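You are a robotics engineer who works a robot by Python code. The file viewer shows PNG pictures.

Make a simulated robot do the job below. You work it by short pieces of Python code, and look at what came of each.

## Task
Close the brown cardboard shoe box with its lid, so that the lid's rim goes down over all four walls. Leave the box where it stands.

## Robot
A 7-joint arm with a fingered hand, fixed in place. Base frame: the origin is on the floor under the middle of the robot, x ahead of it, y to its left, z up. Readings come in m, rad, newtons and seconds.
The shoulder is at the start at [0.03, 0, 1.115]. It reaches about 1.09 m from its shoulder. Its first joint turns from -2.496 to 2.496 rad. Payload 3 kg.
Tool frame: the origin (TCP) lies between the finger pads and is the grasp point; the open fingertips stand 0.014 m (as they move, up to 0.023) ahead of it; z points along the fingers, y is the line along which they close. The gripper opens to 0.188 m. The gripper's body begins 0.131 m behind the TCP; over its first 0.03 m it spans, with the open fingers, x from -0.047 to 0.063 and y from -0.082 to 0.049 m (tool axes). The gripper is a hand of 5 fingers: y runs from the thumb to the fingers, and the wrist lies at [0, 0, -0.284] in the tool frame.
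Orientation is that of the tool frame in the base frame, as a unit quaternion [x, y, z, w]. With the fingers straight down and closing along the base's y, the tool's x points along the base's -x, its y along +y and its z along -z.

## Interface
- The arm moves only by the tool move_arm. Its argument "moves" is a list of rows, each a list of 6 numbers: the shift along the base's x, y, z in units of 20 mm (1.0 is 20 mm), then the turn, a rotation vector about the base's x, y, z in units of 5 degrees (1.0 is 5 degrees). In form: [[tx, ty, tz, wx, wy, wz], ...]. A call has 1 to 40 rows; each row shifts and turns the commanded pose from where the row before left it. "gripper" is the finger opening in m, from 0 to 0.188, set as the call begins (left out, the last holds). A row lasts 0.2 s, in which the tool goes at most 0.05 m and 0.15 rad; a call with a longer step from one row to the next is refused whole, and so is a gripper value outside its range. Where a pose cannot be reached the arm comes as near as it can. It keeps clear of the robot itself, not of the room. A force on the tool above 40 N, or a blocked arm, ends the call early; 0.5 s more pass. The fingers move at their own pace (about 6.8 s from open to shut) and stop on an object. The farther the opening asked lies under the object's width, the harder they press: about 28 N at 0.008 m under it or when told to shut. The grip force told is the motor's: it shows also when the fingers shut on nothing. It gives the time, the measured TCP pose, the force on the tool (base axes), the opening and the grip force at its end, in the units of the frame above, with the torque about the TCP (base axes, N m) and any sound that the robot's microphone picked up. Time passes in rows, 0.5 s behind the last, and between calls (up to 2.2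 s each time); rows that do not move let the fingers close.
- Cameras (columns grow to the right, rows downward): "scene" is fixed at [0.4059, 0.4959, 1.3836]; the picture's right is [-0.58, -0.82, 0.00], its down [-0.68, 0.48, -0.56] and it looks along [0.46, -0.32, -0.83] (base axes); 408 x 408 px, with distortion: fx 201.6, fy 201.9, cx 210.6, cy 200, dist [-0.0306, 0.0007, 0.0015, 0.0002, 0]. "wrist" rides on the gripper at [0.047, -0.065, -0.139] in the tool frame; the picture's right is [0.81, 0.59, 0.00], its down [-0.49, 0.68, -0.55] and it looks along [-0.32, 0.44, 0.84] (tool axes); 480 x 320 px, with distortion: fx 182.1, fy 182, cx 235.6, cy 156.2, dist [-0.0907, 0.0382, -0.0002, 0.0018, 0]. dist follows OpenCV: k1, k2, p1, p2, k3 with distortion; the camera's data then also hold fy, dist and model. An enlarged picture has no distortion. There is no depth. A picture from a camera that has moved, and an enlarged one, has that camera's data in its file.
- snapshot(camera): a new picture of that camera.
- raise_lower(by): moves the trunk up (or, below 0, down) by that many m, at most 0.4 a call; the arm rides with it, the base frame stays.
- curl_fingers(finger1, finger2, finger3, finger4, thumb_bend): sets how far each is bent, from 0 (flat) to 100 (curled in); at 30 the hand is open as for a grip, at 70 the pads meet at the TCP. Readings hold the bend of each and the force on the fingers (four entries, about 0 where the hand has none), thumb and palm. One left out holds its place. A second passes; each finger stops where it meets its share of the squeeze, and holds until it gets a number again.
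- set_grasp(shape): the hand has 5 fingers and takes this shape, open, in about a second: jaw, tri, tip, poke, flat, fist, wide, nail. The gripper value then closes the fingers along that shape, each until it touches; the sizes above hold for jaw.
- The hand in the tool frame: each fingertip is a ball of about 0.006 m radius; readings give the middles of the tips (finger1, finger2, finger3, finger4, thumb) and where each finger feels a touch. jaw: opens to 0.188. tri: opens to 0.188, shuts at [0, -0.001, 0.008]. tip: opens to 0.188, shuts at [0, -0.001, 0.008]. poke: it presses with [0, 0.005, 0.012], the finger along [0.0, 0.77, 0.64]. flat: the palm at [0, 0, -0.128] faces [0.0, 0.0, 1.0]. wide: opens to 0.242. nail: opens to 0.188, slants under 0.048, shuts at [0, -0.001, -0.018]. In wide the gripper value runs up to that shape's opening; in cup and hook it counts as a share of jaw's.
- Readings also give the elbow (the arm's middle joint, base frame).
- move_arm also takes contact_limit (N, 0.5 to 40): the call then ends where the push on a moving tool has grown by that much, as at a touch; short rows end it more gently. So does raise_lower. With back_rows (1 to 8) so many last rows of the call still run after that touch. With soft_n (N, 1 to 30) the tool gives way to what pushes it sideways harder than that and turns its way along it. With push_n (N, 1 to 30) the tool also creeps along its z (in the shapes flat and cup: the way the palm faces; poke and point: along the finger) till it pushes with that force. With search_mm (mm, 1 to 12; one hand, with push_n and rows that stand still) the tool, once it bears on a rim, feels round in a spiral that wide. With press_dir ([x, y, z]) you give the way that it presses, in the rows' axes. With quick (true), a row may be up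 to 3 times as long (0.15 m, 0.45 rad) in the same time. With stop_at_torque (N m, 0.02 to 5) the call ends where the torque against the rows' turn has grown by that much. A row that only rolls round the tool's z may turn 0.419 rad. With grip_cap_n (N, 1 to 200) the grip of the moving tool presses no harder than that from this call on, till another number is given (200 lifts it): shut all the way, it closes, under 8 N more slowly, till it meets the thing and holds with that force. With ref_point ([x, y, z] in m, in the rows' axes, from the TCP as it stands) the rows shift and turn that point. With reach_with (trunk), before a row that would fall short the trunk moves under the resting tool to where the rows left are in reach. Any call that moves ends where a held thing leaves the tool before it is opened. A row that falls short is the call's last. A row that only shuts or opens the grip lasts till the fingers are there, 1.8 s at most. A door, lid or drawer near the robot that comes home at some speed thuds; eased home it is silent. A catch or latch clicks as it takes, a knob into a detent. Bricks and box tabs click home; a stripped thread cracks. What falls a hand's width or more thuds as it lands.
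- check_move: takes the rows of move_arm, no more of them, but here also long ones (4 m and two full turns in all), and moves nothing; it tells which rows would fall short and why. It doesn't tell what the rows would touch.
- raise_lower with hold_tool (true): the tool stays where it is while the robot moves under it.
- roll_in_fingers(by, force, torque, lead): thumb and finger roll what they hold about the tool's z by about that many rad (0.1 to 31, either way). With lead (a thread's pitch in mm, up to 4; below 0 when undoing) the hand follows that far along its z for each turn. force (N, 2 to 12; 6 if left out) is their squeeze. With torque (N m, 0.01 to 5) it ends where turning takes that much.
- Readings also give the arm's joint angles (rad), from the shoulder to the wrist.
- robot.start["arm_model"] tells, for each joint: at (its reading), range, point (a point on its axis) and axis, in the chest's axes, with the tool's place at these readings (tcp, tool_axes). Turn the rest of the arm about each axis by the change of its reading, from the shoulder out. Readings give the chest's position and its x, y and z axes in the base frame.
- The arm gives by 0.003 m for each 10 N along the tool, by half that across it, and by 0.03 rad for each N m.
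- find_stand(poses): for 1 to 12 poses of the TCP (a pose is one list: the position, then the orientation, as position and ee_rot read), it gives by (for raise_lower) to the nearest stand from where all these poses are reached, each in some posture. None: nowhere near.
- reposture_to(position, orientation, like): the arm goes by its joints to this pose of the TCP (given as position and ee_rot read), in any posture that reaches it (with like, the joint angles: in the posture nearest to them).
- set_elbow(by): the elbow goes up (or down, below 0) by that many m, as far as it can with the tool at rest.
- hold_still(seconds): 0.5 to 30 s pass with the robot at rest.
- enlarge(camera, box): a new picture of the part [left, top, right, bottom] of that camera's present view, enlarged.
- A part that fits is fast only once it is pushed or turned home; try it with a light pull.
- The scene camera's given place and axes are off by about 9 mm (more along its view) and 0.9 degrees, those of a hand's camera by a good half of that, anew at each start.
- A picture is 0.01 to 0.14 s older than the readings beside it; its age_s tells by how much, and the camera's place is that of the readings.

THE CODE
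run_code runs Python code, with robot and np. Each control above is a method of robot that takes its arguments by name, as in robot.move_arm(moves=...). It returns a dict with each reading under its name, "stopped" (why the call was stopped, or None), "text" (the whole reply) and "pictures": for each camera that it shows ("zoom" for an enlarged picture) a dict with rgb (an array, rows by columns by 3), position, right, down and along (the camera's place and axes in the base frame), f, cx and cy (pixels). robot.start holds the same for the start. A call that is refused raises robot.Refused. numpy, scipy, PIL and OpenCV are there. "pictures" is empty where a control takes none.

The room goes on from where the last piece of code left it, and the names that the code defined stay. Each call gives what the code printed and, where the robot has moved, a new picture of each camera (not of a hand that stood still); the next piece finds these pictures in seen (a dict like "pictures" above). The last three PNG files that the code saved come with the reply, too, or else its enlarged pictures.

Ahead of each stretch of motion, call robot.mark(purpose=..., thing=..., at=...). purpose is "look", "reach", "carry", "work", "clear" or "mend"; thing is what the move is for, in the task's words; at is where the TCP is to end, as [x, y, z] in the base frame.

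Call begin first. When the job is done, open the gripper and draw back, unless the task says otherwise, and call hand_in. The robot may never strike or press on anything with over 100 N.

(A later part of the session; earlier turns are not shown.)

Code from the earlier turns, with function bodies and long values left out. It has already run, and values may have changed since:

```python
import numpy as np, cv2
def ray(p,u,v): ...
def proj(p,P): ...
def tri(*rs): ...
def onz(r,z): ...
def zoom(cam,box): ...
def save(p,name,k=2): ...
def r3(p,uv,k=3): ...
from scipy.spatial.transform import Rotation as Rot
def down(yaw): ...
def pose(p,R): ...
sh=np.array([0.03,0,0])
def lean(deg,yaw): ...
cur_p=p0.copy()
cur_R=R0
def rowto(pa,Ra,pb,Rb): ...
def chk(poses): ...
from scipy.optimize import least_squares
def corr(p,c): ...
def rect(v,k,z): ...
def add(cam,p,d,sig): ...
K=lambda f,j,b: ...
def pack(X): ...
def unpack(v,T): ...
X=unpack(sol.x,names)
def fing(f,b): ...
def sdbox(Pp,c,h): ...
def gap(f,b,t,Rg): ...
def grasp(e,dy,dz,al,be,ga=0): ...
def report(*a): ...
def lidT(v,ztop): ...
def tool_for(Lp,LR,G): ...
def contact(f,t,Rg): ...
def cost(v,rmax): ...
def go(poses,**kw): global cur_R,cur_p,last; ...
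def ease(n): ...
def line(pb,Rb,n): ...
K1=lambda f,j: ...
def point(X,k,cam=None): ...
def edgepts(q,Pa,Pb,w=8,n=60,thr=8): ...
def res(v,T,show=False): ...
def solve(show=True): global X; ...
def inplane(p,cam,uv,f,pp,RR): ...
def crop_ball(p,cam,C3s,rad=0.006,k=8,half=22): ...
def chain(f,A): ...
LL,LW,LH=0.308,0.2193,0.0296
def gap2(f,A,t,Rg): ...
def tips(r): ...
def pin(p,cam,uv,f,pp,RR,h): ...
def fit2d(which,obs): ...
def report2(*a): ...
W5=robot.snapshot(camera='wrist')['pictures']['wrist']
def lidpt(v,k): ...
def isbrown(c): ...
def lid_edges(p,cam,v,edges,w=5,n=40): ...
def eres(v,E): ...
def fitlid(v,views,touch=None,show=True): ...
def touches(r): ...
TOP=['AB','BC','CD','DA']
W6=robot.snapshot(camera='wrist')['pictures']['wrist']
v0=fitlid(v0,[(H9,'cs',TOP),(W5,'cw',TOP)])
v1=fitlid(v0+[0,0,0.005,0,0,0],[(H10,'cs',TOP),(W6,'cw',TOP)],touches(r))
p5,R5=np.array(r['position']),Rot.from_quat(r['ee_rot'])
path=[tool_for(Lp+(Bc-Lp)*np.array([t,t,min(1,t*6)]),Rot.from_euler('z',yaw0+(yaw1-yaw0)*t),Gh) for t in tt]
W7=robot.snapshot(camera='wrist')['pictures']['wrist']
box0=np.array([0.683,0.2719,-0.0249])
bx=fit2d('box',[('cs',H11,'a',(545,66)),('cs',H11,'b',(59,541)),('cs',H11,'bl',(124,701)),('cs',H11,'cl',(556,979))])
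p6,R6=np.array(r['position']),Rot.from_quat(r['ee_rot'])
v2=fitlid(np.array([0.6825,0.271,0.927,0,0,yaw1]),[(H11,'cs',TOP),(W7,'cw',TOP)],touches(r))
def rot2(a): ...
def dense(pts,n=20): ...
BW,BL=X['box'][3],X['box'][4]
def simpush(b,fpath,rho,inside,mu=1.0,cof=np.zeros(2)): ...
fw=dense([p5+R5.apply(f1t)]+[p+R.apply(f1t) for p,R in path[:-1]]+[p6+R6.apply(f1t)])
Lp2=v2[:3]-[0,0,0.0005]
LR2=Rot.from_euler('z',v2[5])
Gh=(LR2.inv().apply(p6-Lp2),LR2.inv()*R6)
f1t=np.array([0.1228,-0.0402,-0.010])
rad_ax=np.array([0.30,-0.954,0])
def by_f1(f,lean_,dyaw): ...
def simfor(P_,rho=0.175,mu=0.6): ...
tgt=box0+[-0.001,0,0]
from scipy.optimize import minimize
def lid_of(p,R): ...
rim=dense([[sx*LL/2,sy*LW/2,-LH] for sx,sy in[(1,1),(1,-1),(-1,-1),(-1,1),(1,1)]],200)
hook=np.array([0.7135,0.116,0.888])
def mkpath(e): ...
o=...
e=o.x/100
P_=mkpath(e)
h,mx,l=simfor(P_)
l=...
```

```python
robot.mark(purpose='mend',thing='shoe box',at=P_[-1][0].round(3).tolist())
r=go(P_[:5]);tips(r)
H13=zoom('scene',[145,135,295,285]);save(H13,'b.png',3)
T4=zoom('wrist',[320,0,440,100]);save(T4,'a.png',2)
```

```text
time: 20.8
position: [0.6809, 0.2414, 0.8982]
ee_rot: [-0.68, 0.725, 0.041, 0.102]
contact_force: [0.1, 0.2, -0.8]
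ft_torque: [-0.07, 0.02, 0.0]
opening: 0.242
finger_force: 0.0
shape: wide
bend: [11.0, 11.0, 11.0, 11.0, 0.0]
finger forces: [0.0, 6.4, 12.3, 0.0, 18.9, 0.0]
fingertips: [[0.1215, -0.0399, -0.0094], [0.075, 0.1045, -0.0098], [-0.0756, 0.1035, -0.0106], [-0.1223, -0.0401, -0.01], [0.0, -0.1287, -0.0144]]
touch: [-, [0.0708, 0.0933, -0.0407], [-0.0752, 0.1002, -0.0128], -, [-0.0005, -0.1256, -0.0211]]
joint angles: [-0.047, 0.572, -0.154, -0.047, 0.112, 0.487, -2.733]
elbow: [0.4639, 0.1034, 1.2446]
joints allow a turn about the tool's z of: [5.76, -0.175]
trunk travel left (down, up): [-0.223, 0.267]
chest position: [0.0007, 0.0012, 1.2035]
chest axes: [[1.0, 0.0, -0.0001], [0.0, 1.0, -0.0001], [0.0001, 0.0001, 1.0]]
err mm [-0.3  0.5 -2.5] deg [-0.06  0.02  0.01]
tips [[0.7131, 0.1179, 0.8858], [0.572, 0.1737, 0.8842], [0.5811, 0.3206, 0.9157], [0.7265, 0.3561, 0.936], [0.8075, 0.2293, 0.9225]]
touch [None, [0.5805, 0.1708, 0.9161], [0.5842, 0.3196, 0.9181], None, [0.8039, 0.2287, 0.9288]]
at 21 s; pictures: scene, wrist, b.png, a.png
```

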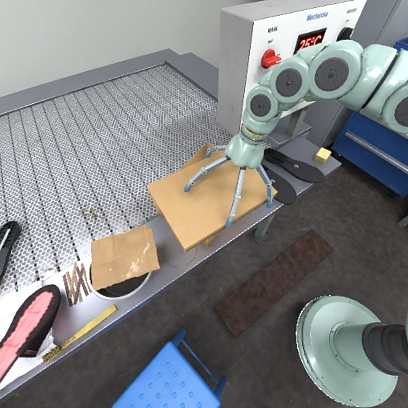

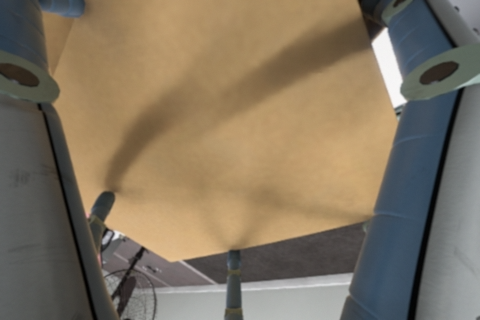

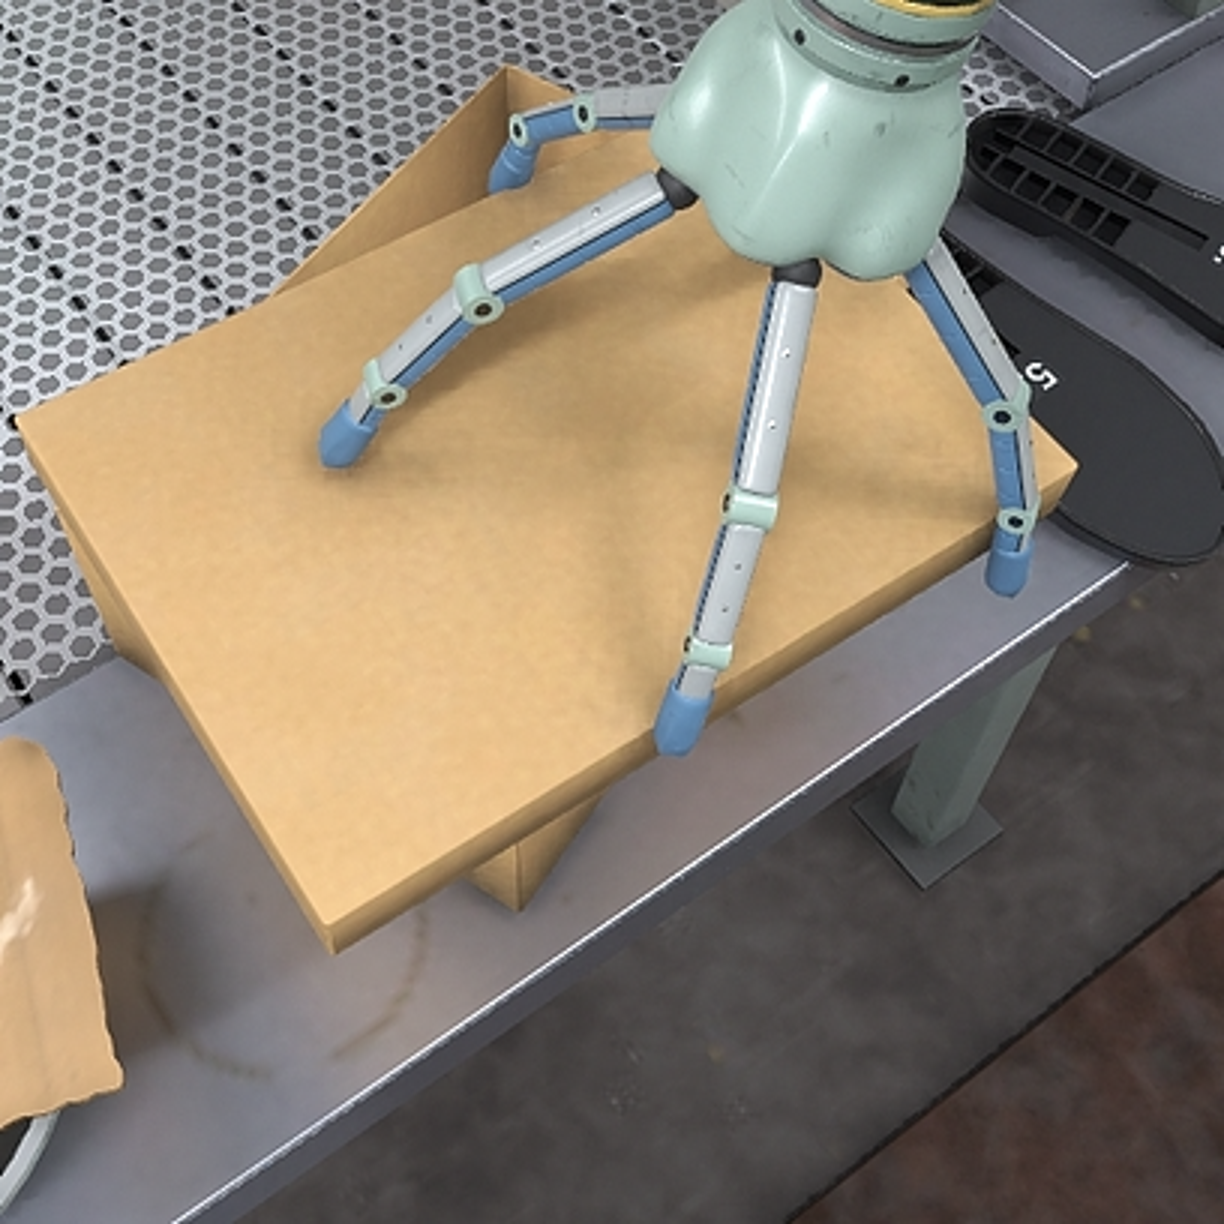

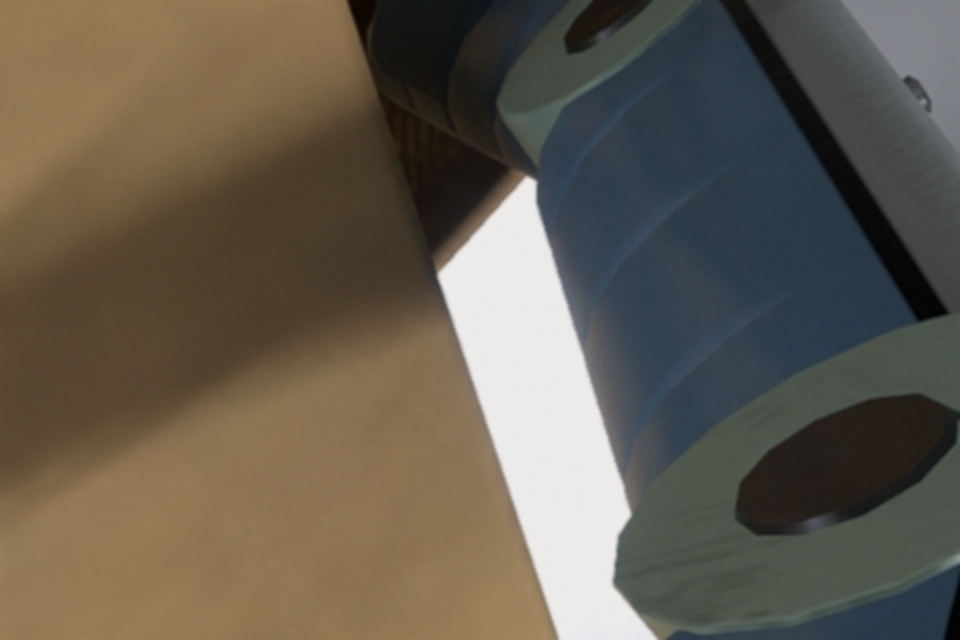

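```python
r=go([(p+[0,0,0.001],R) for p,R in P_[5:]]);tips(r)
H14=zoom('scene',[140,135,295,290]);save(H14,'b.png',3)
W8=robot.snapshot(camera='wrist')['pictures']['wrist'];save(W8,'a.png',3)
```

```text
time: 23.1
position: [0.604, 0.2849, 0.8993]
ee_rot: [-0.528, 0.844, 0.036, 0.087]
contact_force: [-1.1, 0.3, -1.1]
ft_torque: [-0.03, 0.03, 0.01]
opening: 0.242
finger_force: 0.2
shape: wide
bend: [11.0, 11.0, 11.0, 11.0, 0.0]
finger forces: [0.2, 6.8, 12.1, 0.0, 19.1, 0.0]
fingertips: [[0.1224, -0.0406, -0.0097], [0.075, 0.1045, -0.0098], [-0.0756, 0.1042, -0.01], [-0.1223, -0.0401, -0.01], [0.0001, -0.1287, -0.013]]
touch: [-, [0.07, 0.0928, -0.0395], [-0.0751, 0.0993, -0.0133], -, [-0.0002, -0.1247, -0.0219]]
joint angles: [-0.122, 0.431, -0.211, 0.178, 0.23, 0.316, -2.269]
elbow: [0.4183, 0.1535, 1.3281]
joints allow a turn about the tool's z of: [5.585, -0.873]
trunk travel left (down, up): [-0.223, 0.267]
chest position: [0.0007, 0.0011, 1.2035]
chest axes: [[1.0, 0.0, -0.0001], [0.0, 1.0, 0.0], [0.0001, 0.0, 1.0]]
err mm [ 1.5  0.5 -1.5] deg [-0.11 -0.37 -0.02]
tips [[0.5871, 0.1572, 0.8875], [0.4771, 0.263, 0.8918], [0.5417, 0.3961, 0.9199], [0.6912, 0.374, 0.933], [0.7181, 0.2262, 0.9161]]
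touch [None, [0.4865, 0.2577, 0.9223], [0.5455, 0.393, 0.9232], None, [0.7136, 0.2269, 0.9247]]
at 23 s; pictures: scene, wrist, b.png, a.png
```

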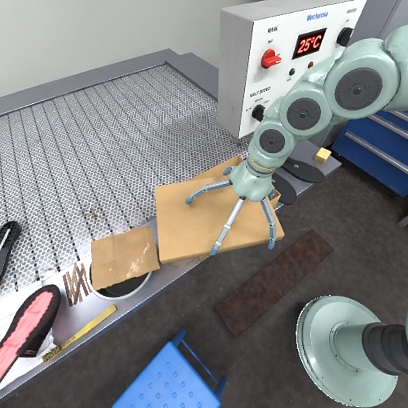

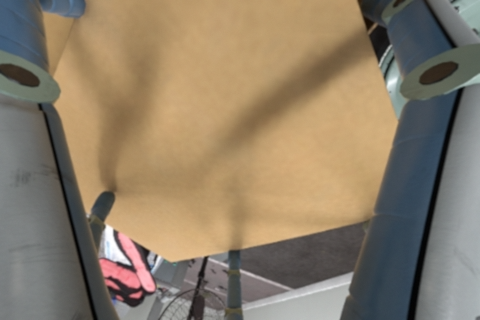

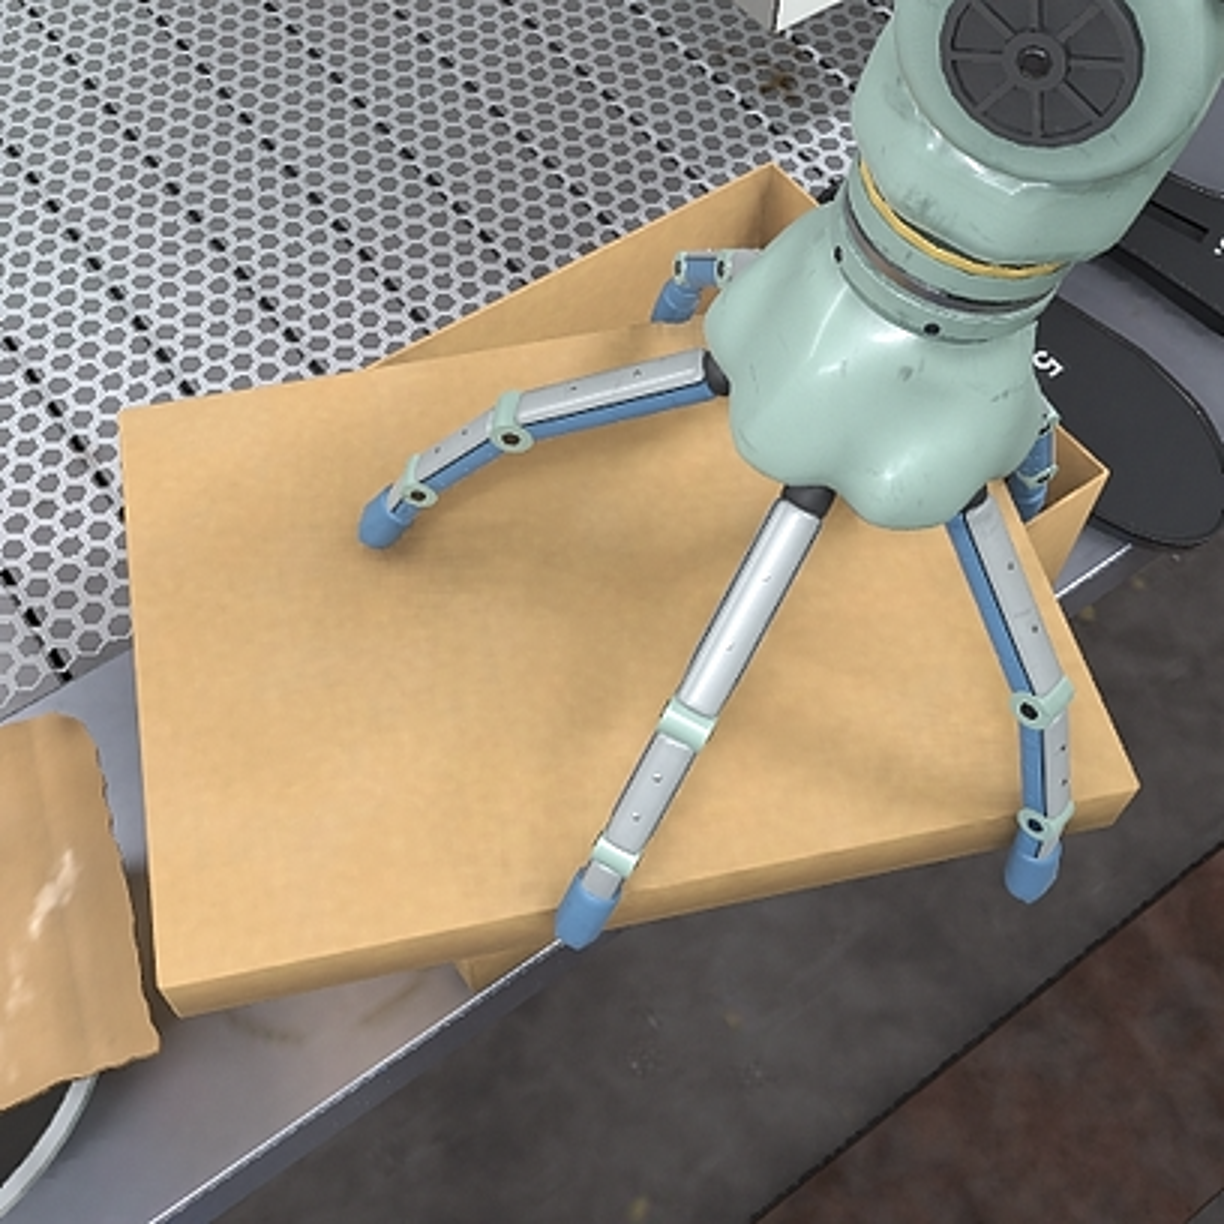

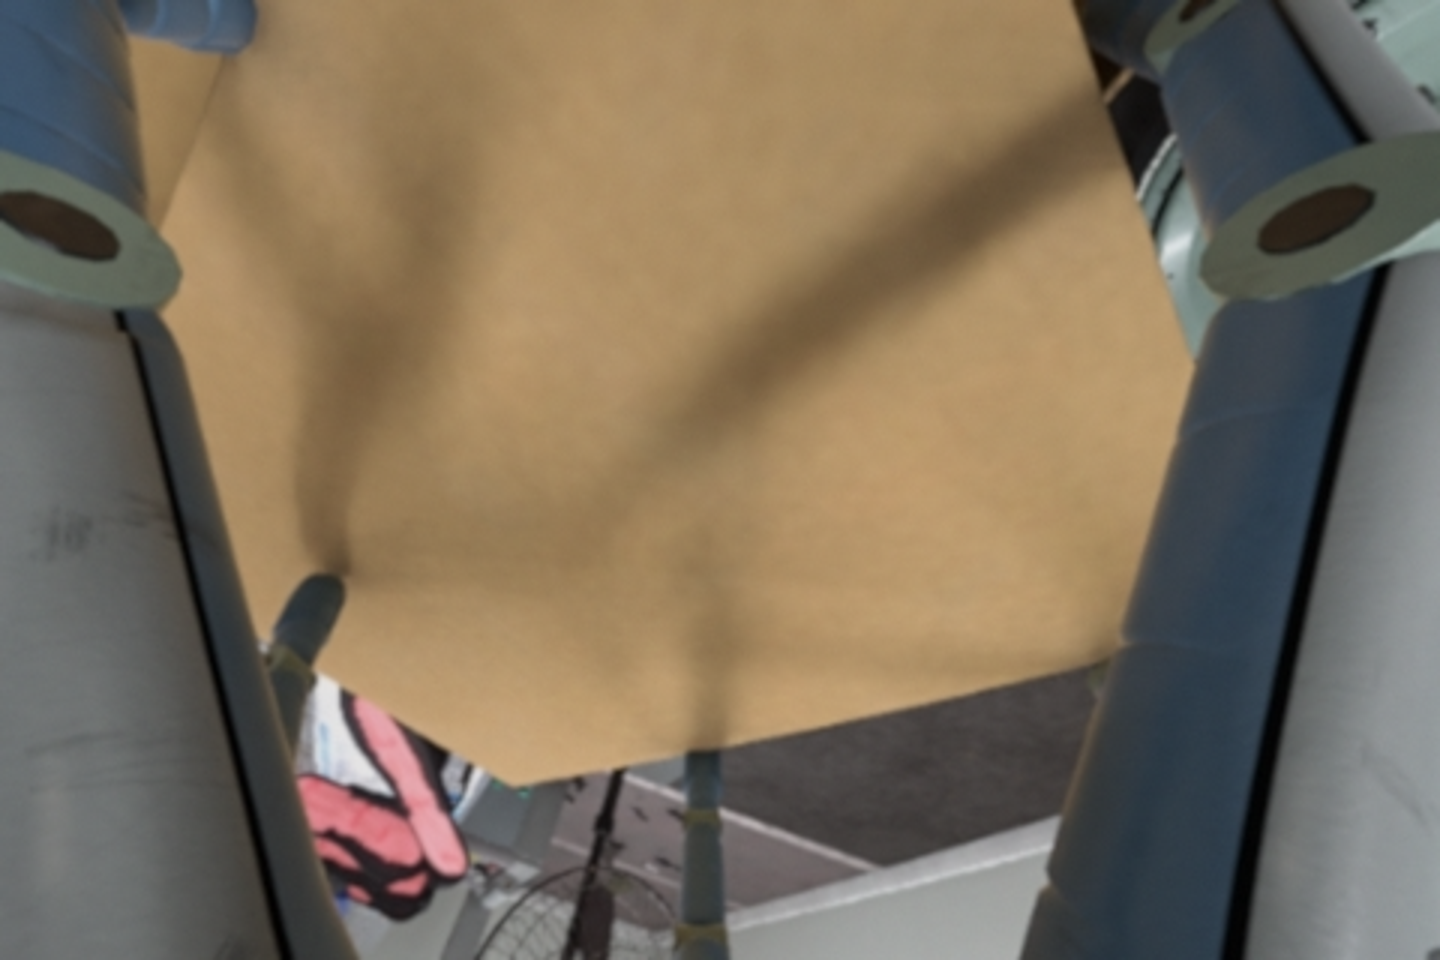

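```python
X['box'][:3]=box0
bx=fit2d('box',[('cs',H14,'a',(772,162)),('cs',H14,'d',(1111,469)),('cs',H14,'cl',(475,997))]);print(np.degrees(bx[2]))
X['box'][:3]=bx
p7,R7=np.array(r['position']),Rot.from_quat(r['ee_rot'])
lp,lr=lid_of(p7,R7);print('pred',lp.round(4),lr.as_euler('xyz',degrees=True).round(2))
v3=fitlid(np.array([*lp,0,0,lr.as_euler('xyz')[2]]),[(H14,'cs',TOP),(W8,'cw',TOP)],touches(r))
Zf=zoom('scene',[178,140,246,208]);Zg=zoom('scene',[235,160,303,228]);Zh=zoom('scene',[180,215,248,283])
save(Zf,'a.png',3);save(Zg,'b.png',3);save(Zh,'c.png',3)
```

```text
box [ 0.683   0.2636 -0.0131] [-0.2  0.  -0.5  0.8  0.7 -0.5]
-0.7489542604083483
pred [0.6361 0.3239 0.9239] [-1.900e-01 -5.000e-02  6.632e+01]
[('AB', 40, 0.08), ('BC', 35, 0.02), ('CD', 22, 1.43), ('DA', 28, 0.12), ('AB', 20, 0.22), ('BC', 37, 0.03), ('CD', 9, 2.04), ('DA', 5, 1.05)]
lid [0.6362 0.3241 0.9251] [-0.51 -0.42 66.42] rim z over wall mm [np.float64(4.8), np.float64(2.5), np.float64(4.1), np.float64(6.3)]
at 23 s; pictures: a.png, b.png, c.png
```

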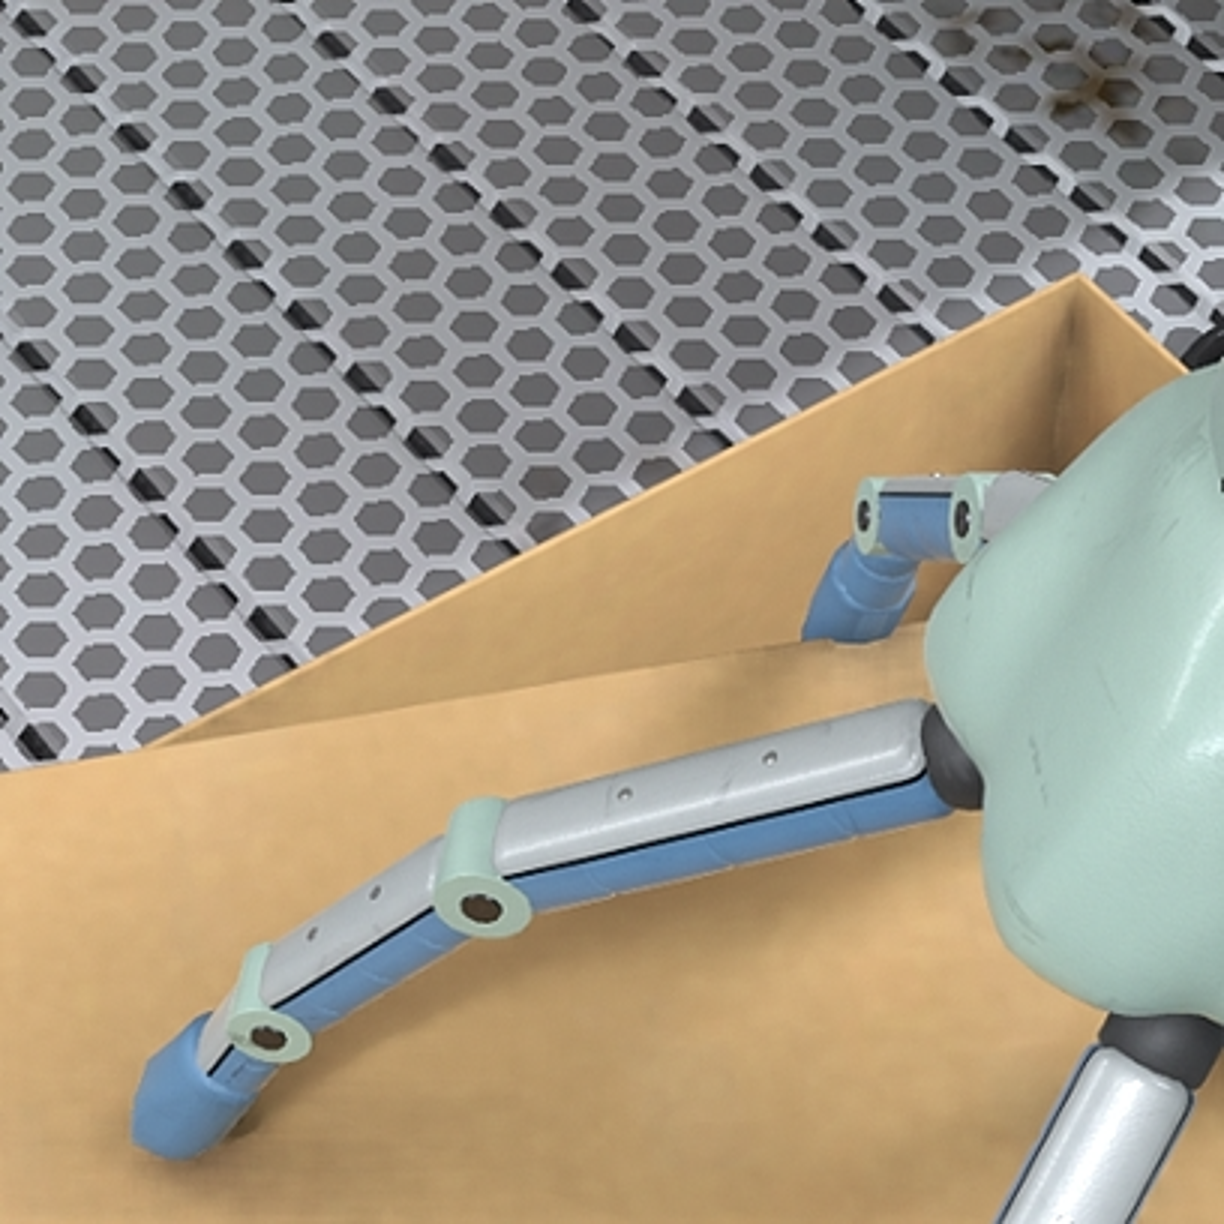

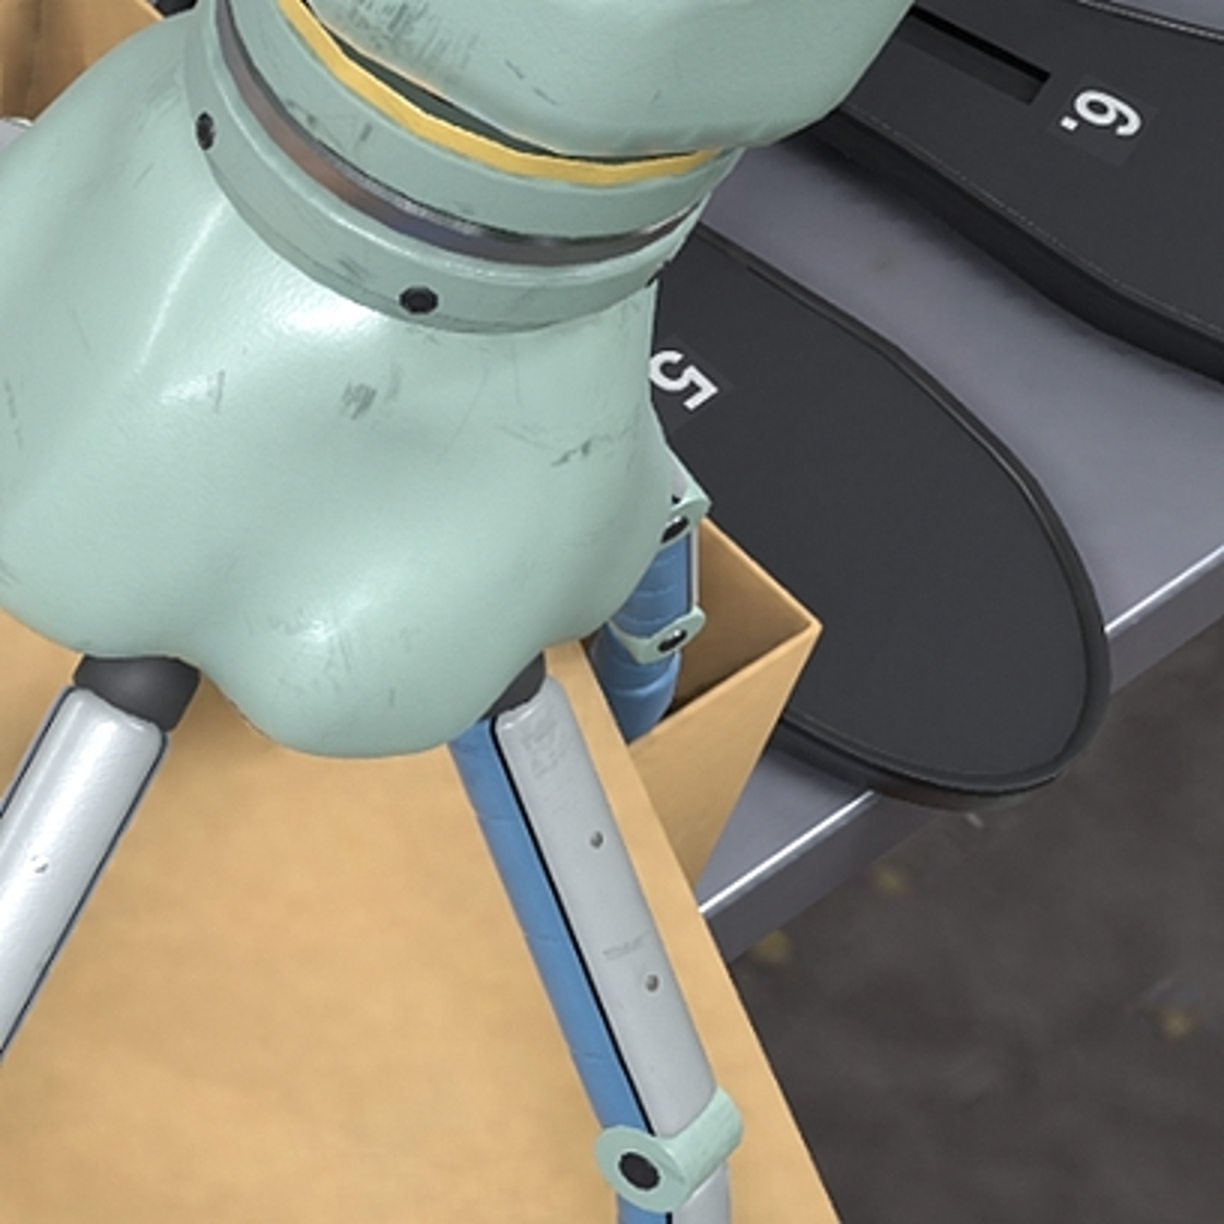

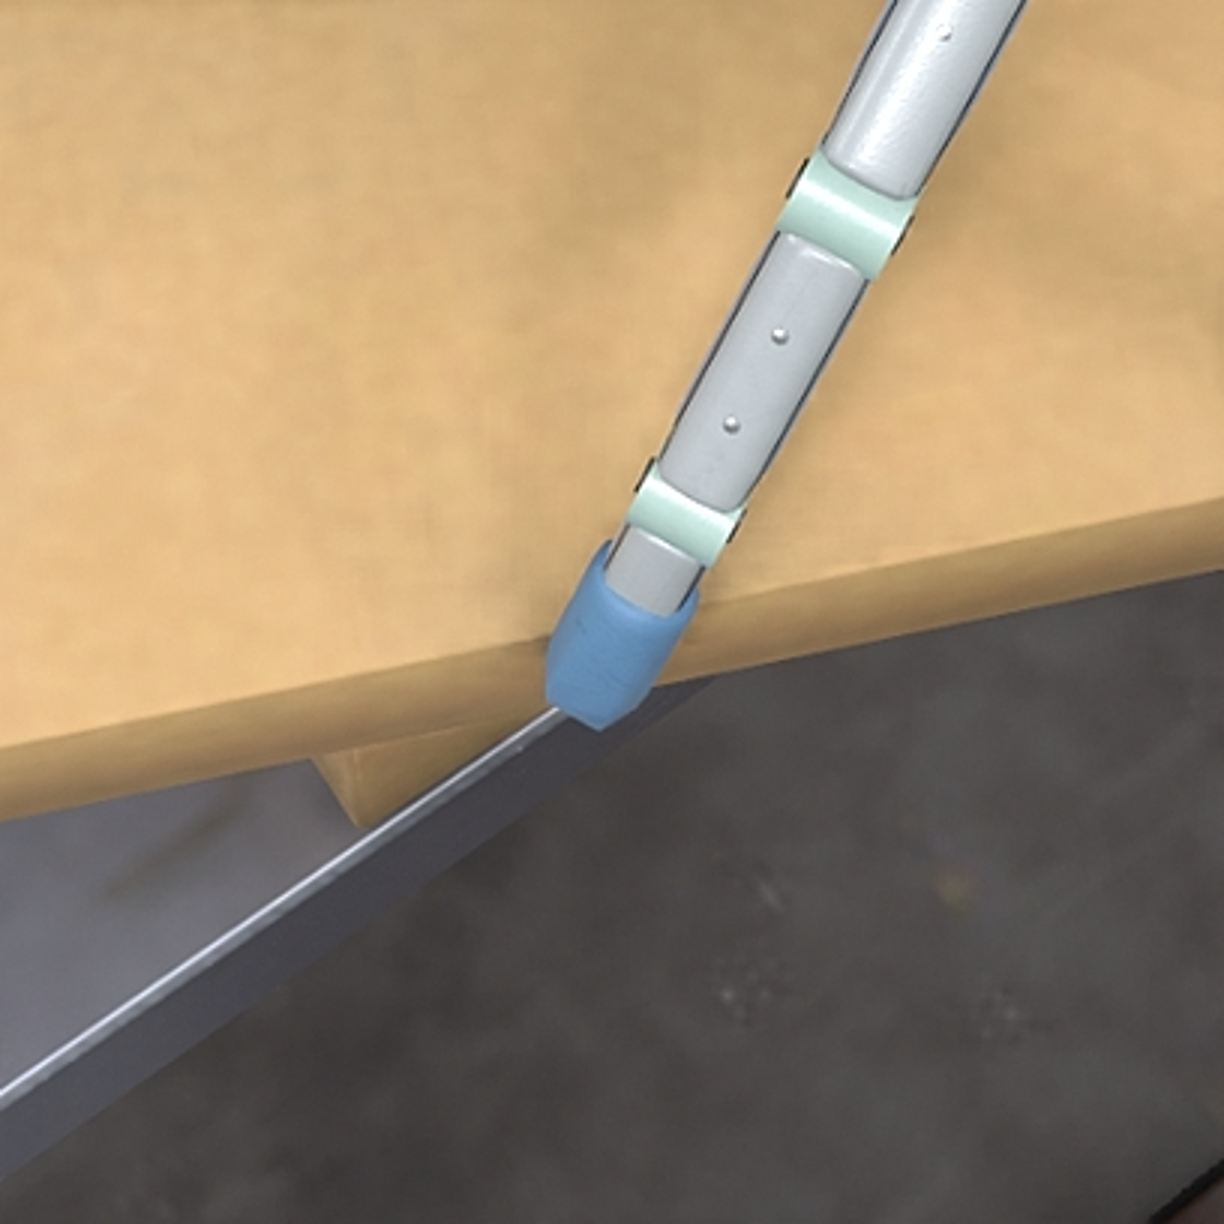

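```python
bx=fit2d('box',[('cs',Zf,'a',(1080,270)),('cs',Zg,'d',(826,626)),('cs',Zh,'cl',(361,831))]);print(np.degrees(bx[2]));X['box'][:3]=bx
LR3=Rot.from_euler('z',v3[5]);Lp3=np.array([0.63615,0.3240,0.924])
lp,lr=lid_of(cur_p,cur_R);ya=lr.as_euler('xyz')[2];yb=bx[2]+np.pi/2-np.radians(0.05)
print(lp,lr.as_euler('xyz',degrees=True))
ts_=[0.03,0.12,0.34,0.60,0.83,0.96,1,1,1];zs=[0.937,0.943,0.944,0.944,0.943,0.940,0.933,0.9275,0.926]
path=[tool_for(np.array([lp[0]+(bx[0]-lp[0])*t,lp[1]+(bx[1]-lp[1])*t,z]),Rot.from_euler('z',ya+(yb-ya)*t),Gh) for t,z in zip(ts_,zs)]
for p,R in path:
    f1=p+R.apply(f1t);f2=p+R.apply([0.075,0.1045,-0.01])
    print('f1',((f1[:2]-bx[:2])@rot2(bx[2])).round(3),round(f1[2]-.006-.8911,4),'f2',((f2[:2]-bx[:2])@rot2(bx[2])).round(3),round(f2[2]-.006-.8911,4),'rad %.3f'%np.linalg.norm((p-0.32*R.apply([0,0,1])-sh)[:2]),'cam',(p+R.apply([0.0607,-0.0836,-0.159])).round(3))
t_=chk(path+[(path[-1][0]-[0,0,0.034],path[-1][1])]);print(t_)
if 'every row' in t_:
    robot.mark(purpose='carry',thing='lid of the shoe box',at=(path[-1][0]-[0,0,0.033]).round(3).tolist())
    r=go(path);tips(r)
    H15=zoom('scene',[145,130,295,280]);save(H15,'b.png',3)
    W9=robot.snapshot(camera='wrist')['pictures']['wrist']
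    p8,R8=np.array(r['position']),Rot.from_quat(r['ee_rot'])
    lp,lr=lid_of(p8,R8);print('pred',lp.round(4),lr.as_euler('xyz',degrees=True).round(2))
    v4=fitlid(np.array([*lp,0,0,lr.as_euler('xyz')[2]]),[(H15,'cs',TOP),(W9,'cw',TOP)],touches(r))
```

```text
box [ 0.6831  0.2632 -0.0173] [ 0.6  0.8 -1.  -0.1  0.5 -0.2]
-0.9917763644015195
[0.63477933 0.32337887 0.92519596] [1.87795493e-01 4.04465309e-03 6.63389497e+01]
f1 [-0.093 -0.111] 0.0038 f2 [-0.205 -0.008] 0.0085 rad 0.589 cam [0.638 0.168 1.06 ]
f1 [-0.082 -0.118] 0.0098 f2 [-0.198 -0.019] 0.0145 rad 0.593 cam [0.648 0.162 1.066]
f1 [-0.056 -0.133] 0.0108 f2 [-0.181 -0.045] 0.0155 rad 0.604 cam [0.672 0.15  1.067]
f1 [-0.026 -0.15 ] 0.0108 f2 [-0.158 -0.075] 0.0155 rad 0.619 cam [0.7   0.138 1.067]
f1 [ 0.001 -0.164] 0.0098 f2 [-0.138 -0.101] 0.0145 rad 0.634 cam [0.724 0.128 1.066]
f1 [ 0.017 -0.171] 0.0068 f2 [-0.125 -0.115] 0.0115 rad 0.643 cam [0.738 0.123 1.063]
f1 [ 0.021 -0.173] -0.0002 f2 [-0.121 -0.12 ] 0.0045 rad 0.645 cam [0.742 0.121 1.056]
f1 [ 0.021 -0.173] -0.0057 f2 [-0.121 -0.12 ] -0.001 rad 0.645 cam [0.742 0.121 1.05 ]
f1 [ 0.021 -0.173] -0.0072 f2 [-0.121 -0.12 ] -0.0025 rad 0.645 cam [0.742 0.121 1.049]
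every row is in reach
fingertips at the last pose, as now bent (base frame): [[0.702, 0.091, 0.855], [0.561, 0.146, 0.86], [0.569, 0.294, 0.888], [0.715, 0.331, 0.901], [0.798, 0.205, 0.884]]
time: 25.4
position: [0.6709, 0.215, 0.9005]
ee_rot: [-0.684, 0.724, 0.053, 0.078]
contact_force: [-0.1, -0.2, -1.2]
ft_torque: [-0.08, 0.0, -0.06]
opening: 0.2416
finger_force: 0.0
shape: wide
bend: [11.0, 12.0, 11.0, 11.0, 0.0]
finger forces: [0.0, 7.8, 12.3, 0.0, 20.3, 0.0]
fingertips: [[0.1224, -0.0406, -0.0097], [0.0756, 0.1033, -0.0086], [-0.0754, 0.1041, -0.0099], [-0.1223, -0.0401, -0.01], [-0.0001, -0.1288, -0.0145]]
touch: [-, [0.0702, 0.0931, -0.0402], [-0.0747, 0.1008, -0.0128], -, [0.0002, -0.125, -0.0213]]
joint angles: [-0.005, 0.576, -0.159, -0.059, 0.113, 0.52, -2.766]
elbow: [0.464, 0.0876, 1.2429]
joints allow a turn about the tool's z of: [5.934, -0.175]
trunk travel left (down, up): [-0.223, 0.267]
chest position: [0.0007, 0.0012, 1.2035]
chest axes: [[1.0, 0.0, -0.0001], [0.0, 1.0, -0.0001], [0.0001, 0.0001, 1.0]]
err mm [ 2.5  0.2 -1. ] deg [ 0.07 -0.13  0.06]
tips [[0.7045, 0.0907, 0.8886], [0.5635, 0.1454, 0.8918], [0.5706, 0.2934, 0.9211], [0.717, 0.3308, 0.9342], [0.7988, 0.2048, 0.9186]]
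touch [None, [0.5727, 0.1443, 0.9242], [0.5738, 0.292, 0.9239], None, [0.7948, 0.2035, 0.9251]]
pred [0.6855 0.2634 0.9251] [-1.300e-01 -7.000e-02  8.901e+01]
[('AB', 40, 0.04), ('BC', 34, 0.0), ('CD', 17, 1.17), ('DA', 35, 1.61), ('AB', 22, 0.19), ('BC', 36, 0.01), ('CD', 11, 2.07), ('DA', 6, 0.64)]
lid [0.6841 0.2642 0.9267] [-0.12 -0.4  89.18] rim z over wall mm [np.float64(6.5), np.float64(4.9), np.float64(5.5), np.float64(7.1)]
at 25 s; pictures: scene, wrist, b.png
```

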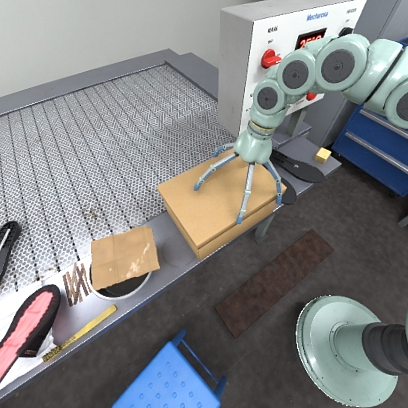

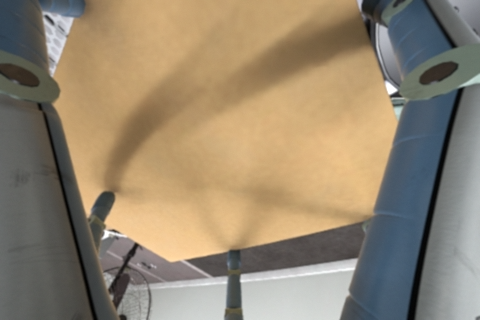

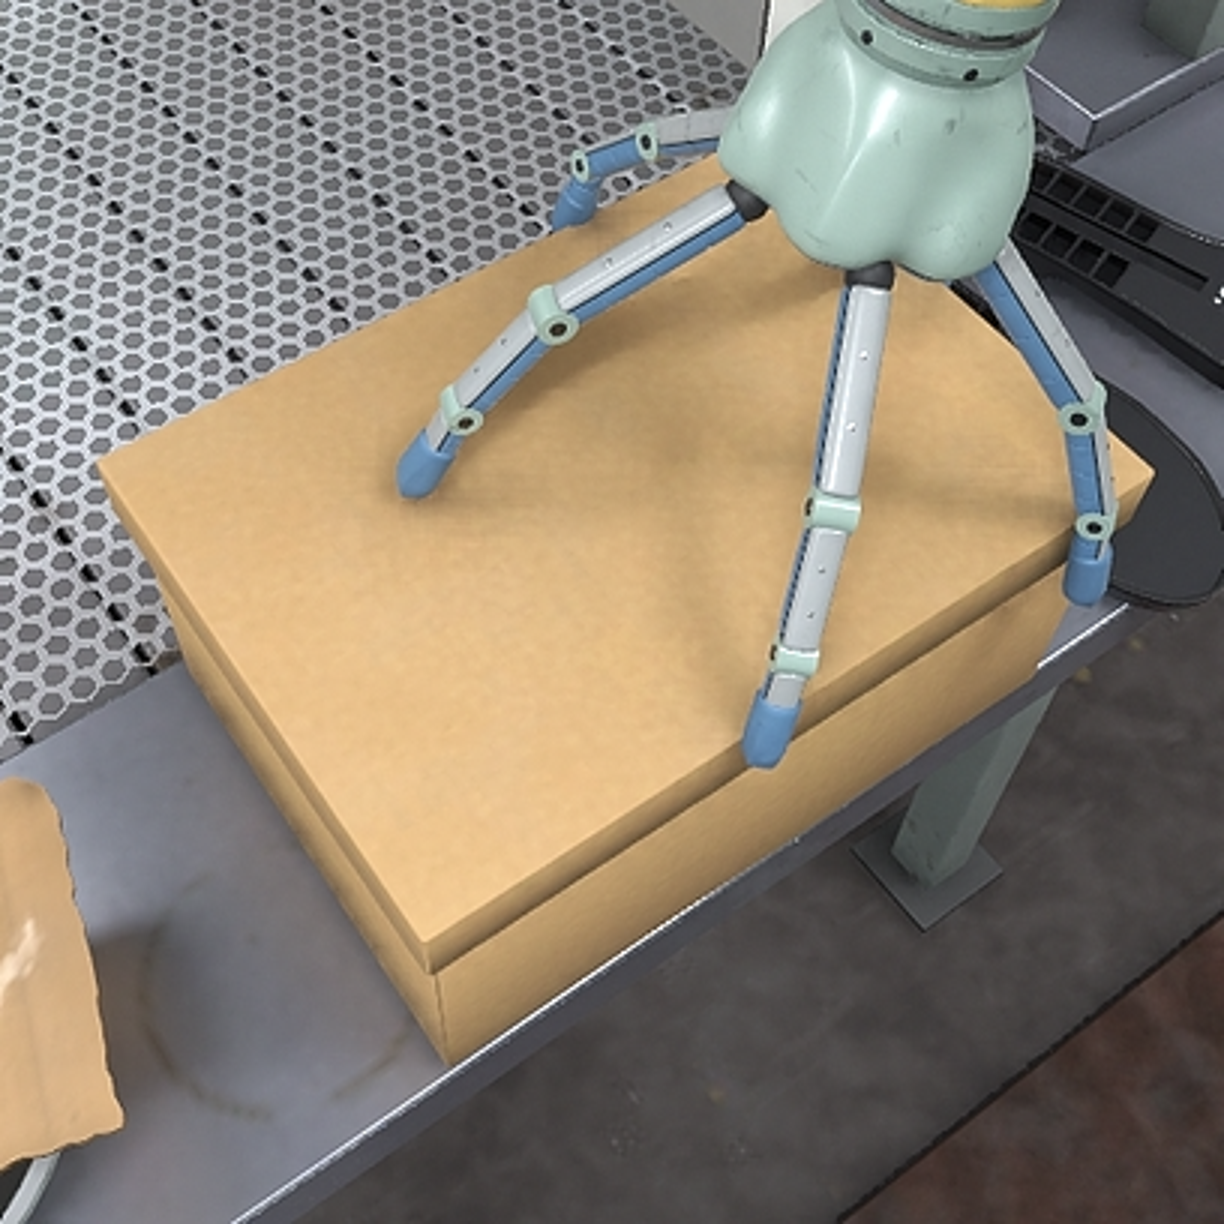

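```python
q=corr(H15,X['cs']);print([(k,(proj(q,point(X,k))*3+1).round(0)) for k in ('bl','cl','dl')])
for z in (0.9245,0.926):
    C_=[onz(r3(q,uv),z) for uv in [(95,463),(427,942),(1156,471)]]
    print(z,[(((c[:2]-bx[:2])@rot2(bx[2]))*1000).round(1) for c in C_],BW*500,BL*500)
print([(((c[:2]-bx[:2])@rot2(bx[2]))*1000).round(1) for c in touches(r)])
Zi=zoom('scene',[180,215,248,283]);save(Zi,'a.png',3)
```

```text
[('bl', array([190., 672.])), ('cl', array([ 450., 1068.])), ('dl', array([1032.,  678.]))]
0.9245 [array([111.1, 155.2]), array([-109. ,  153.1]), array([-107.1, -156.7])] 103.69430570838294 148.80311298843938
0.926 [array([109.8, 155.4]), array([-109.5,  153.4]), array([-107.6, -155.5])] 103.69430570838294 148.80311298843938
[array([-108.3, -120.8]), array([-109.8,   26.8]), array([112.7, -57.8])]
at 25 s; pictures: a.png
```

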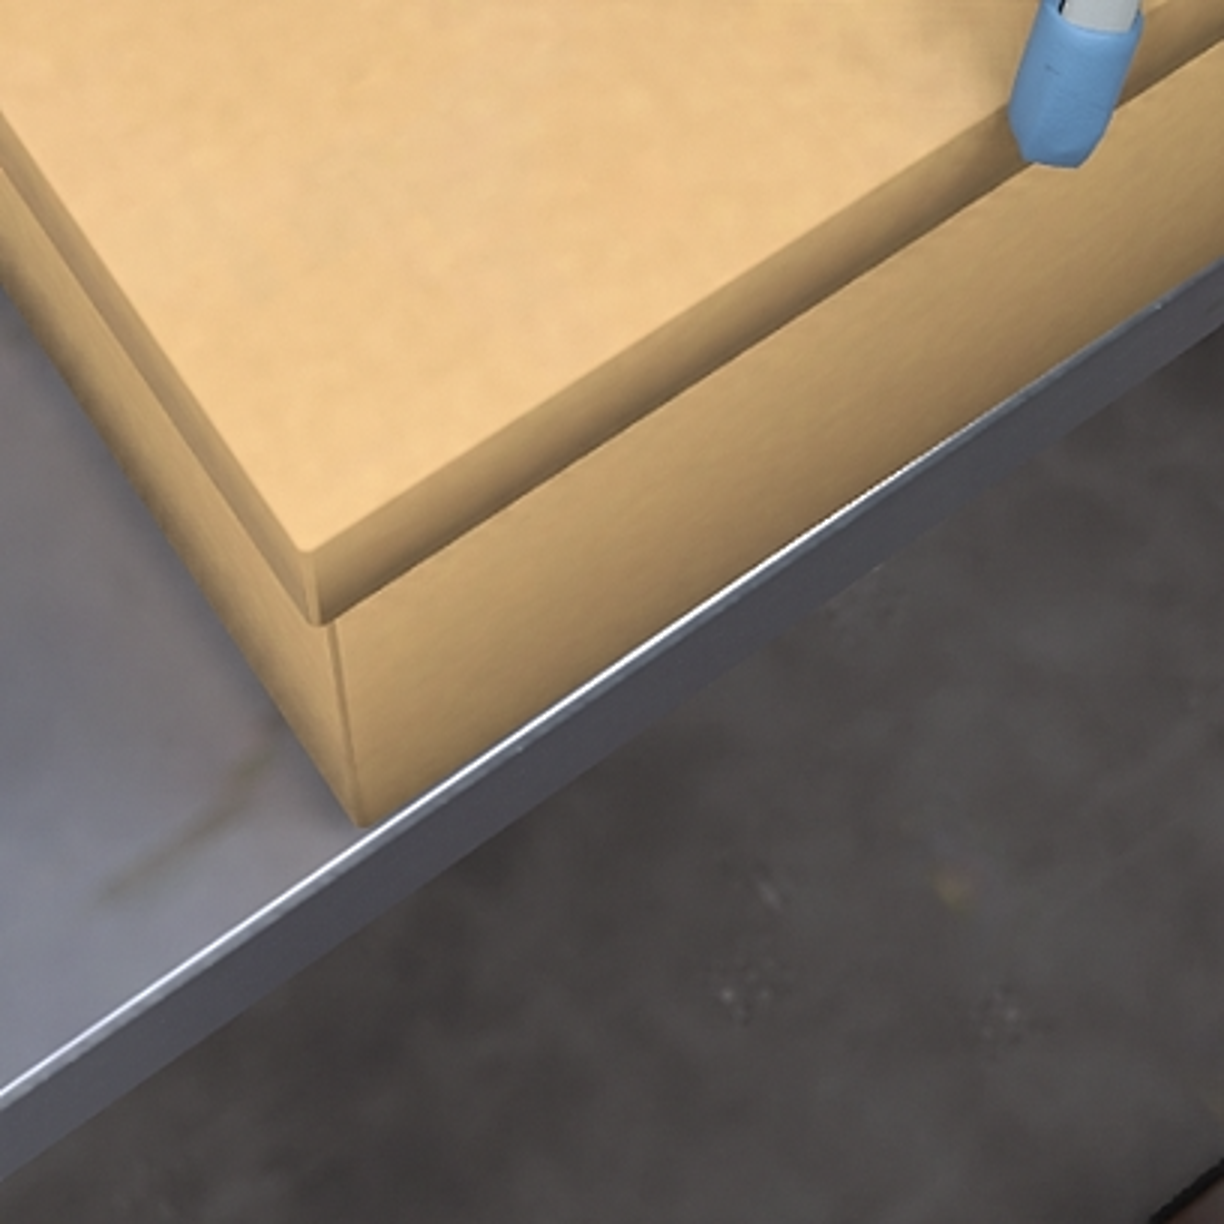

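```python
lp,lr=lid_of(cur_p,cur_R);lr2=Rot.from_euler('z',-0.3,degrees=True)*lr
zs=[0.925,0.9225,0.919,0.915,0.910,0.905,0.900,0.8965,0.8945,0.893,0.8915]
path=[tool_for(np.array([lp[0]-0.0013,lp[1]+0.0002,z]),lr2,Gh) for z in zs]
robot.mark(purpose='carry',thing='lid of the shoe box',at=path[-1][0].round(3).tolist())
r=go(path,contact_limit=4);tips(r)
H16=zoom('scene',[145,130,295,280]);save(H16,'b.png',3)
W10=robot.snapshot(camera='wrist')['pictures']['wrist']
p9,R9=np.array(r['position']),Rot.from_quat(r['ee_rot'])
lp,lr=lid_of(p9,R9);print('pred',lp.round(4),lr.as_euler('xyz',degrees=True).round(2))
v5=fitlid(np.array([*lp,0,0,lr.as_euler('xyz')[2]]),[(H16,'cs',TOP),(W10,'cw',TOP)],touches(r))
```

```text
time: 27.9
position: [0.6676, 0.2158, 0.8695]
ee_rot: [-0.68, 0.727, 0.054, 0.078]
contact_force: [0.0, 0.9, 3.3]
ft_torque: [-0.03, 0.25, 0.05]
opening: 0.2419
finger_force: 0.1
shape: wide
bend: [11.0, 11.0, 11.0, 11.0, 0.0]
finger forces: [0.1, 6.4, 13.1, 0.1, 19.2, 0.0]
fingertips: [[0.1224, -0.0406, -0.0097], [0.076, 0.1038, -0.0096], [-0.0759, 0.1045, -0.0098], [-0.1223, -0.0401, -0.01], [-0.0001, -0.1288, -0.0145]]
touch: [-, [0.07, 0.0929, -0.0407], [-0.0749, 0.0997, -0.013], -, [0.0001, -0.125, -0.0206]]
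joint angles: [-0.026, 0.595, -0.145, -0.056, 0.105, 0.499, -2.773]
elbow: [0.4649, 0.088, 1.222]
joints allow a turn about the tool's z of: [5.934, -0.175]
trunk travel left (down, up): [-0.223, 0.267]
chest position: [-0.0009, 0.0001, 1.2043]
chest axes: [[1.0, 0.0, 0.0002], [0.0, 1.0, 0.0001], [-0.0002, -0.0001, 1.0]]
err mm [0.8 0.7 2.5] deg [ 0.17  0.   -0.2 ]
tips [[0.7, 0.0912, 0.8573], [0.5589, 0.1467, 0.8619], [0.5678, 0.2956, 0.8904], [0.7149, 0.3311, 0.9033], [0.7955, 0.2043, 0.8873]]
touch [None, [0.5689, 0.1461, 0.8938], [0.5724, 0.2937, 0.8935], None, [0.7914, 0.2032, 0.8932]]
pred [0.6827 0.264  0.8941] [ 1.000e-02 -1.700e-01  8.846e+01]
[('AB', 40, 0.06), ('BC', 33, 0.01), ('CD', 13, 1.41), ('DA', 34, 0.48), ('AB', 17, 0.32), ('BC', 36, 0.03), ('CD', 10, 1.27), ('DA', 6, 0.15)]
lid [0.6816 0.2641 0.8949] [-0.1  -0.25 88.63] rim z over wall mm [np.float64(-25.5), np.float64(-26.5), np.float64(-26.0), np.float64(-25.0)]
at 28 s; pictures: scene, wrist, b.png
```

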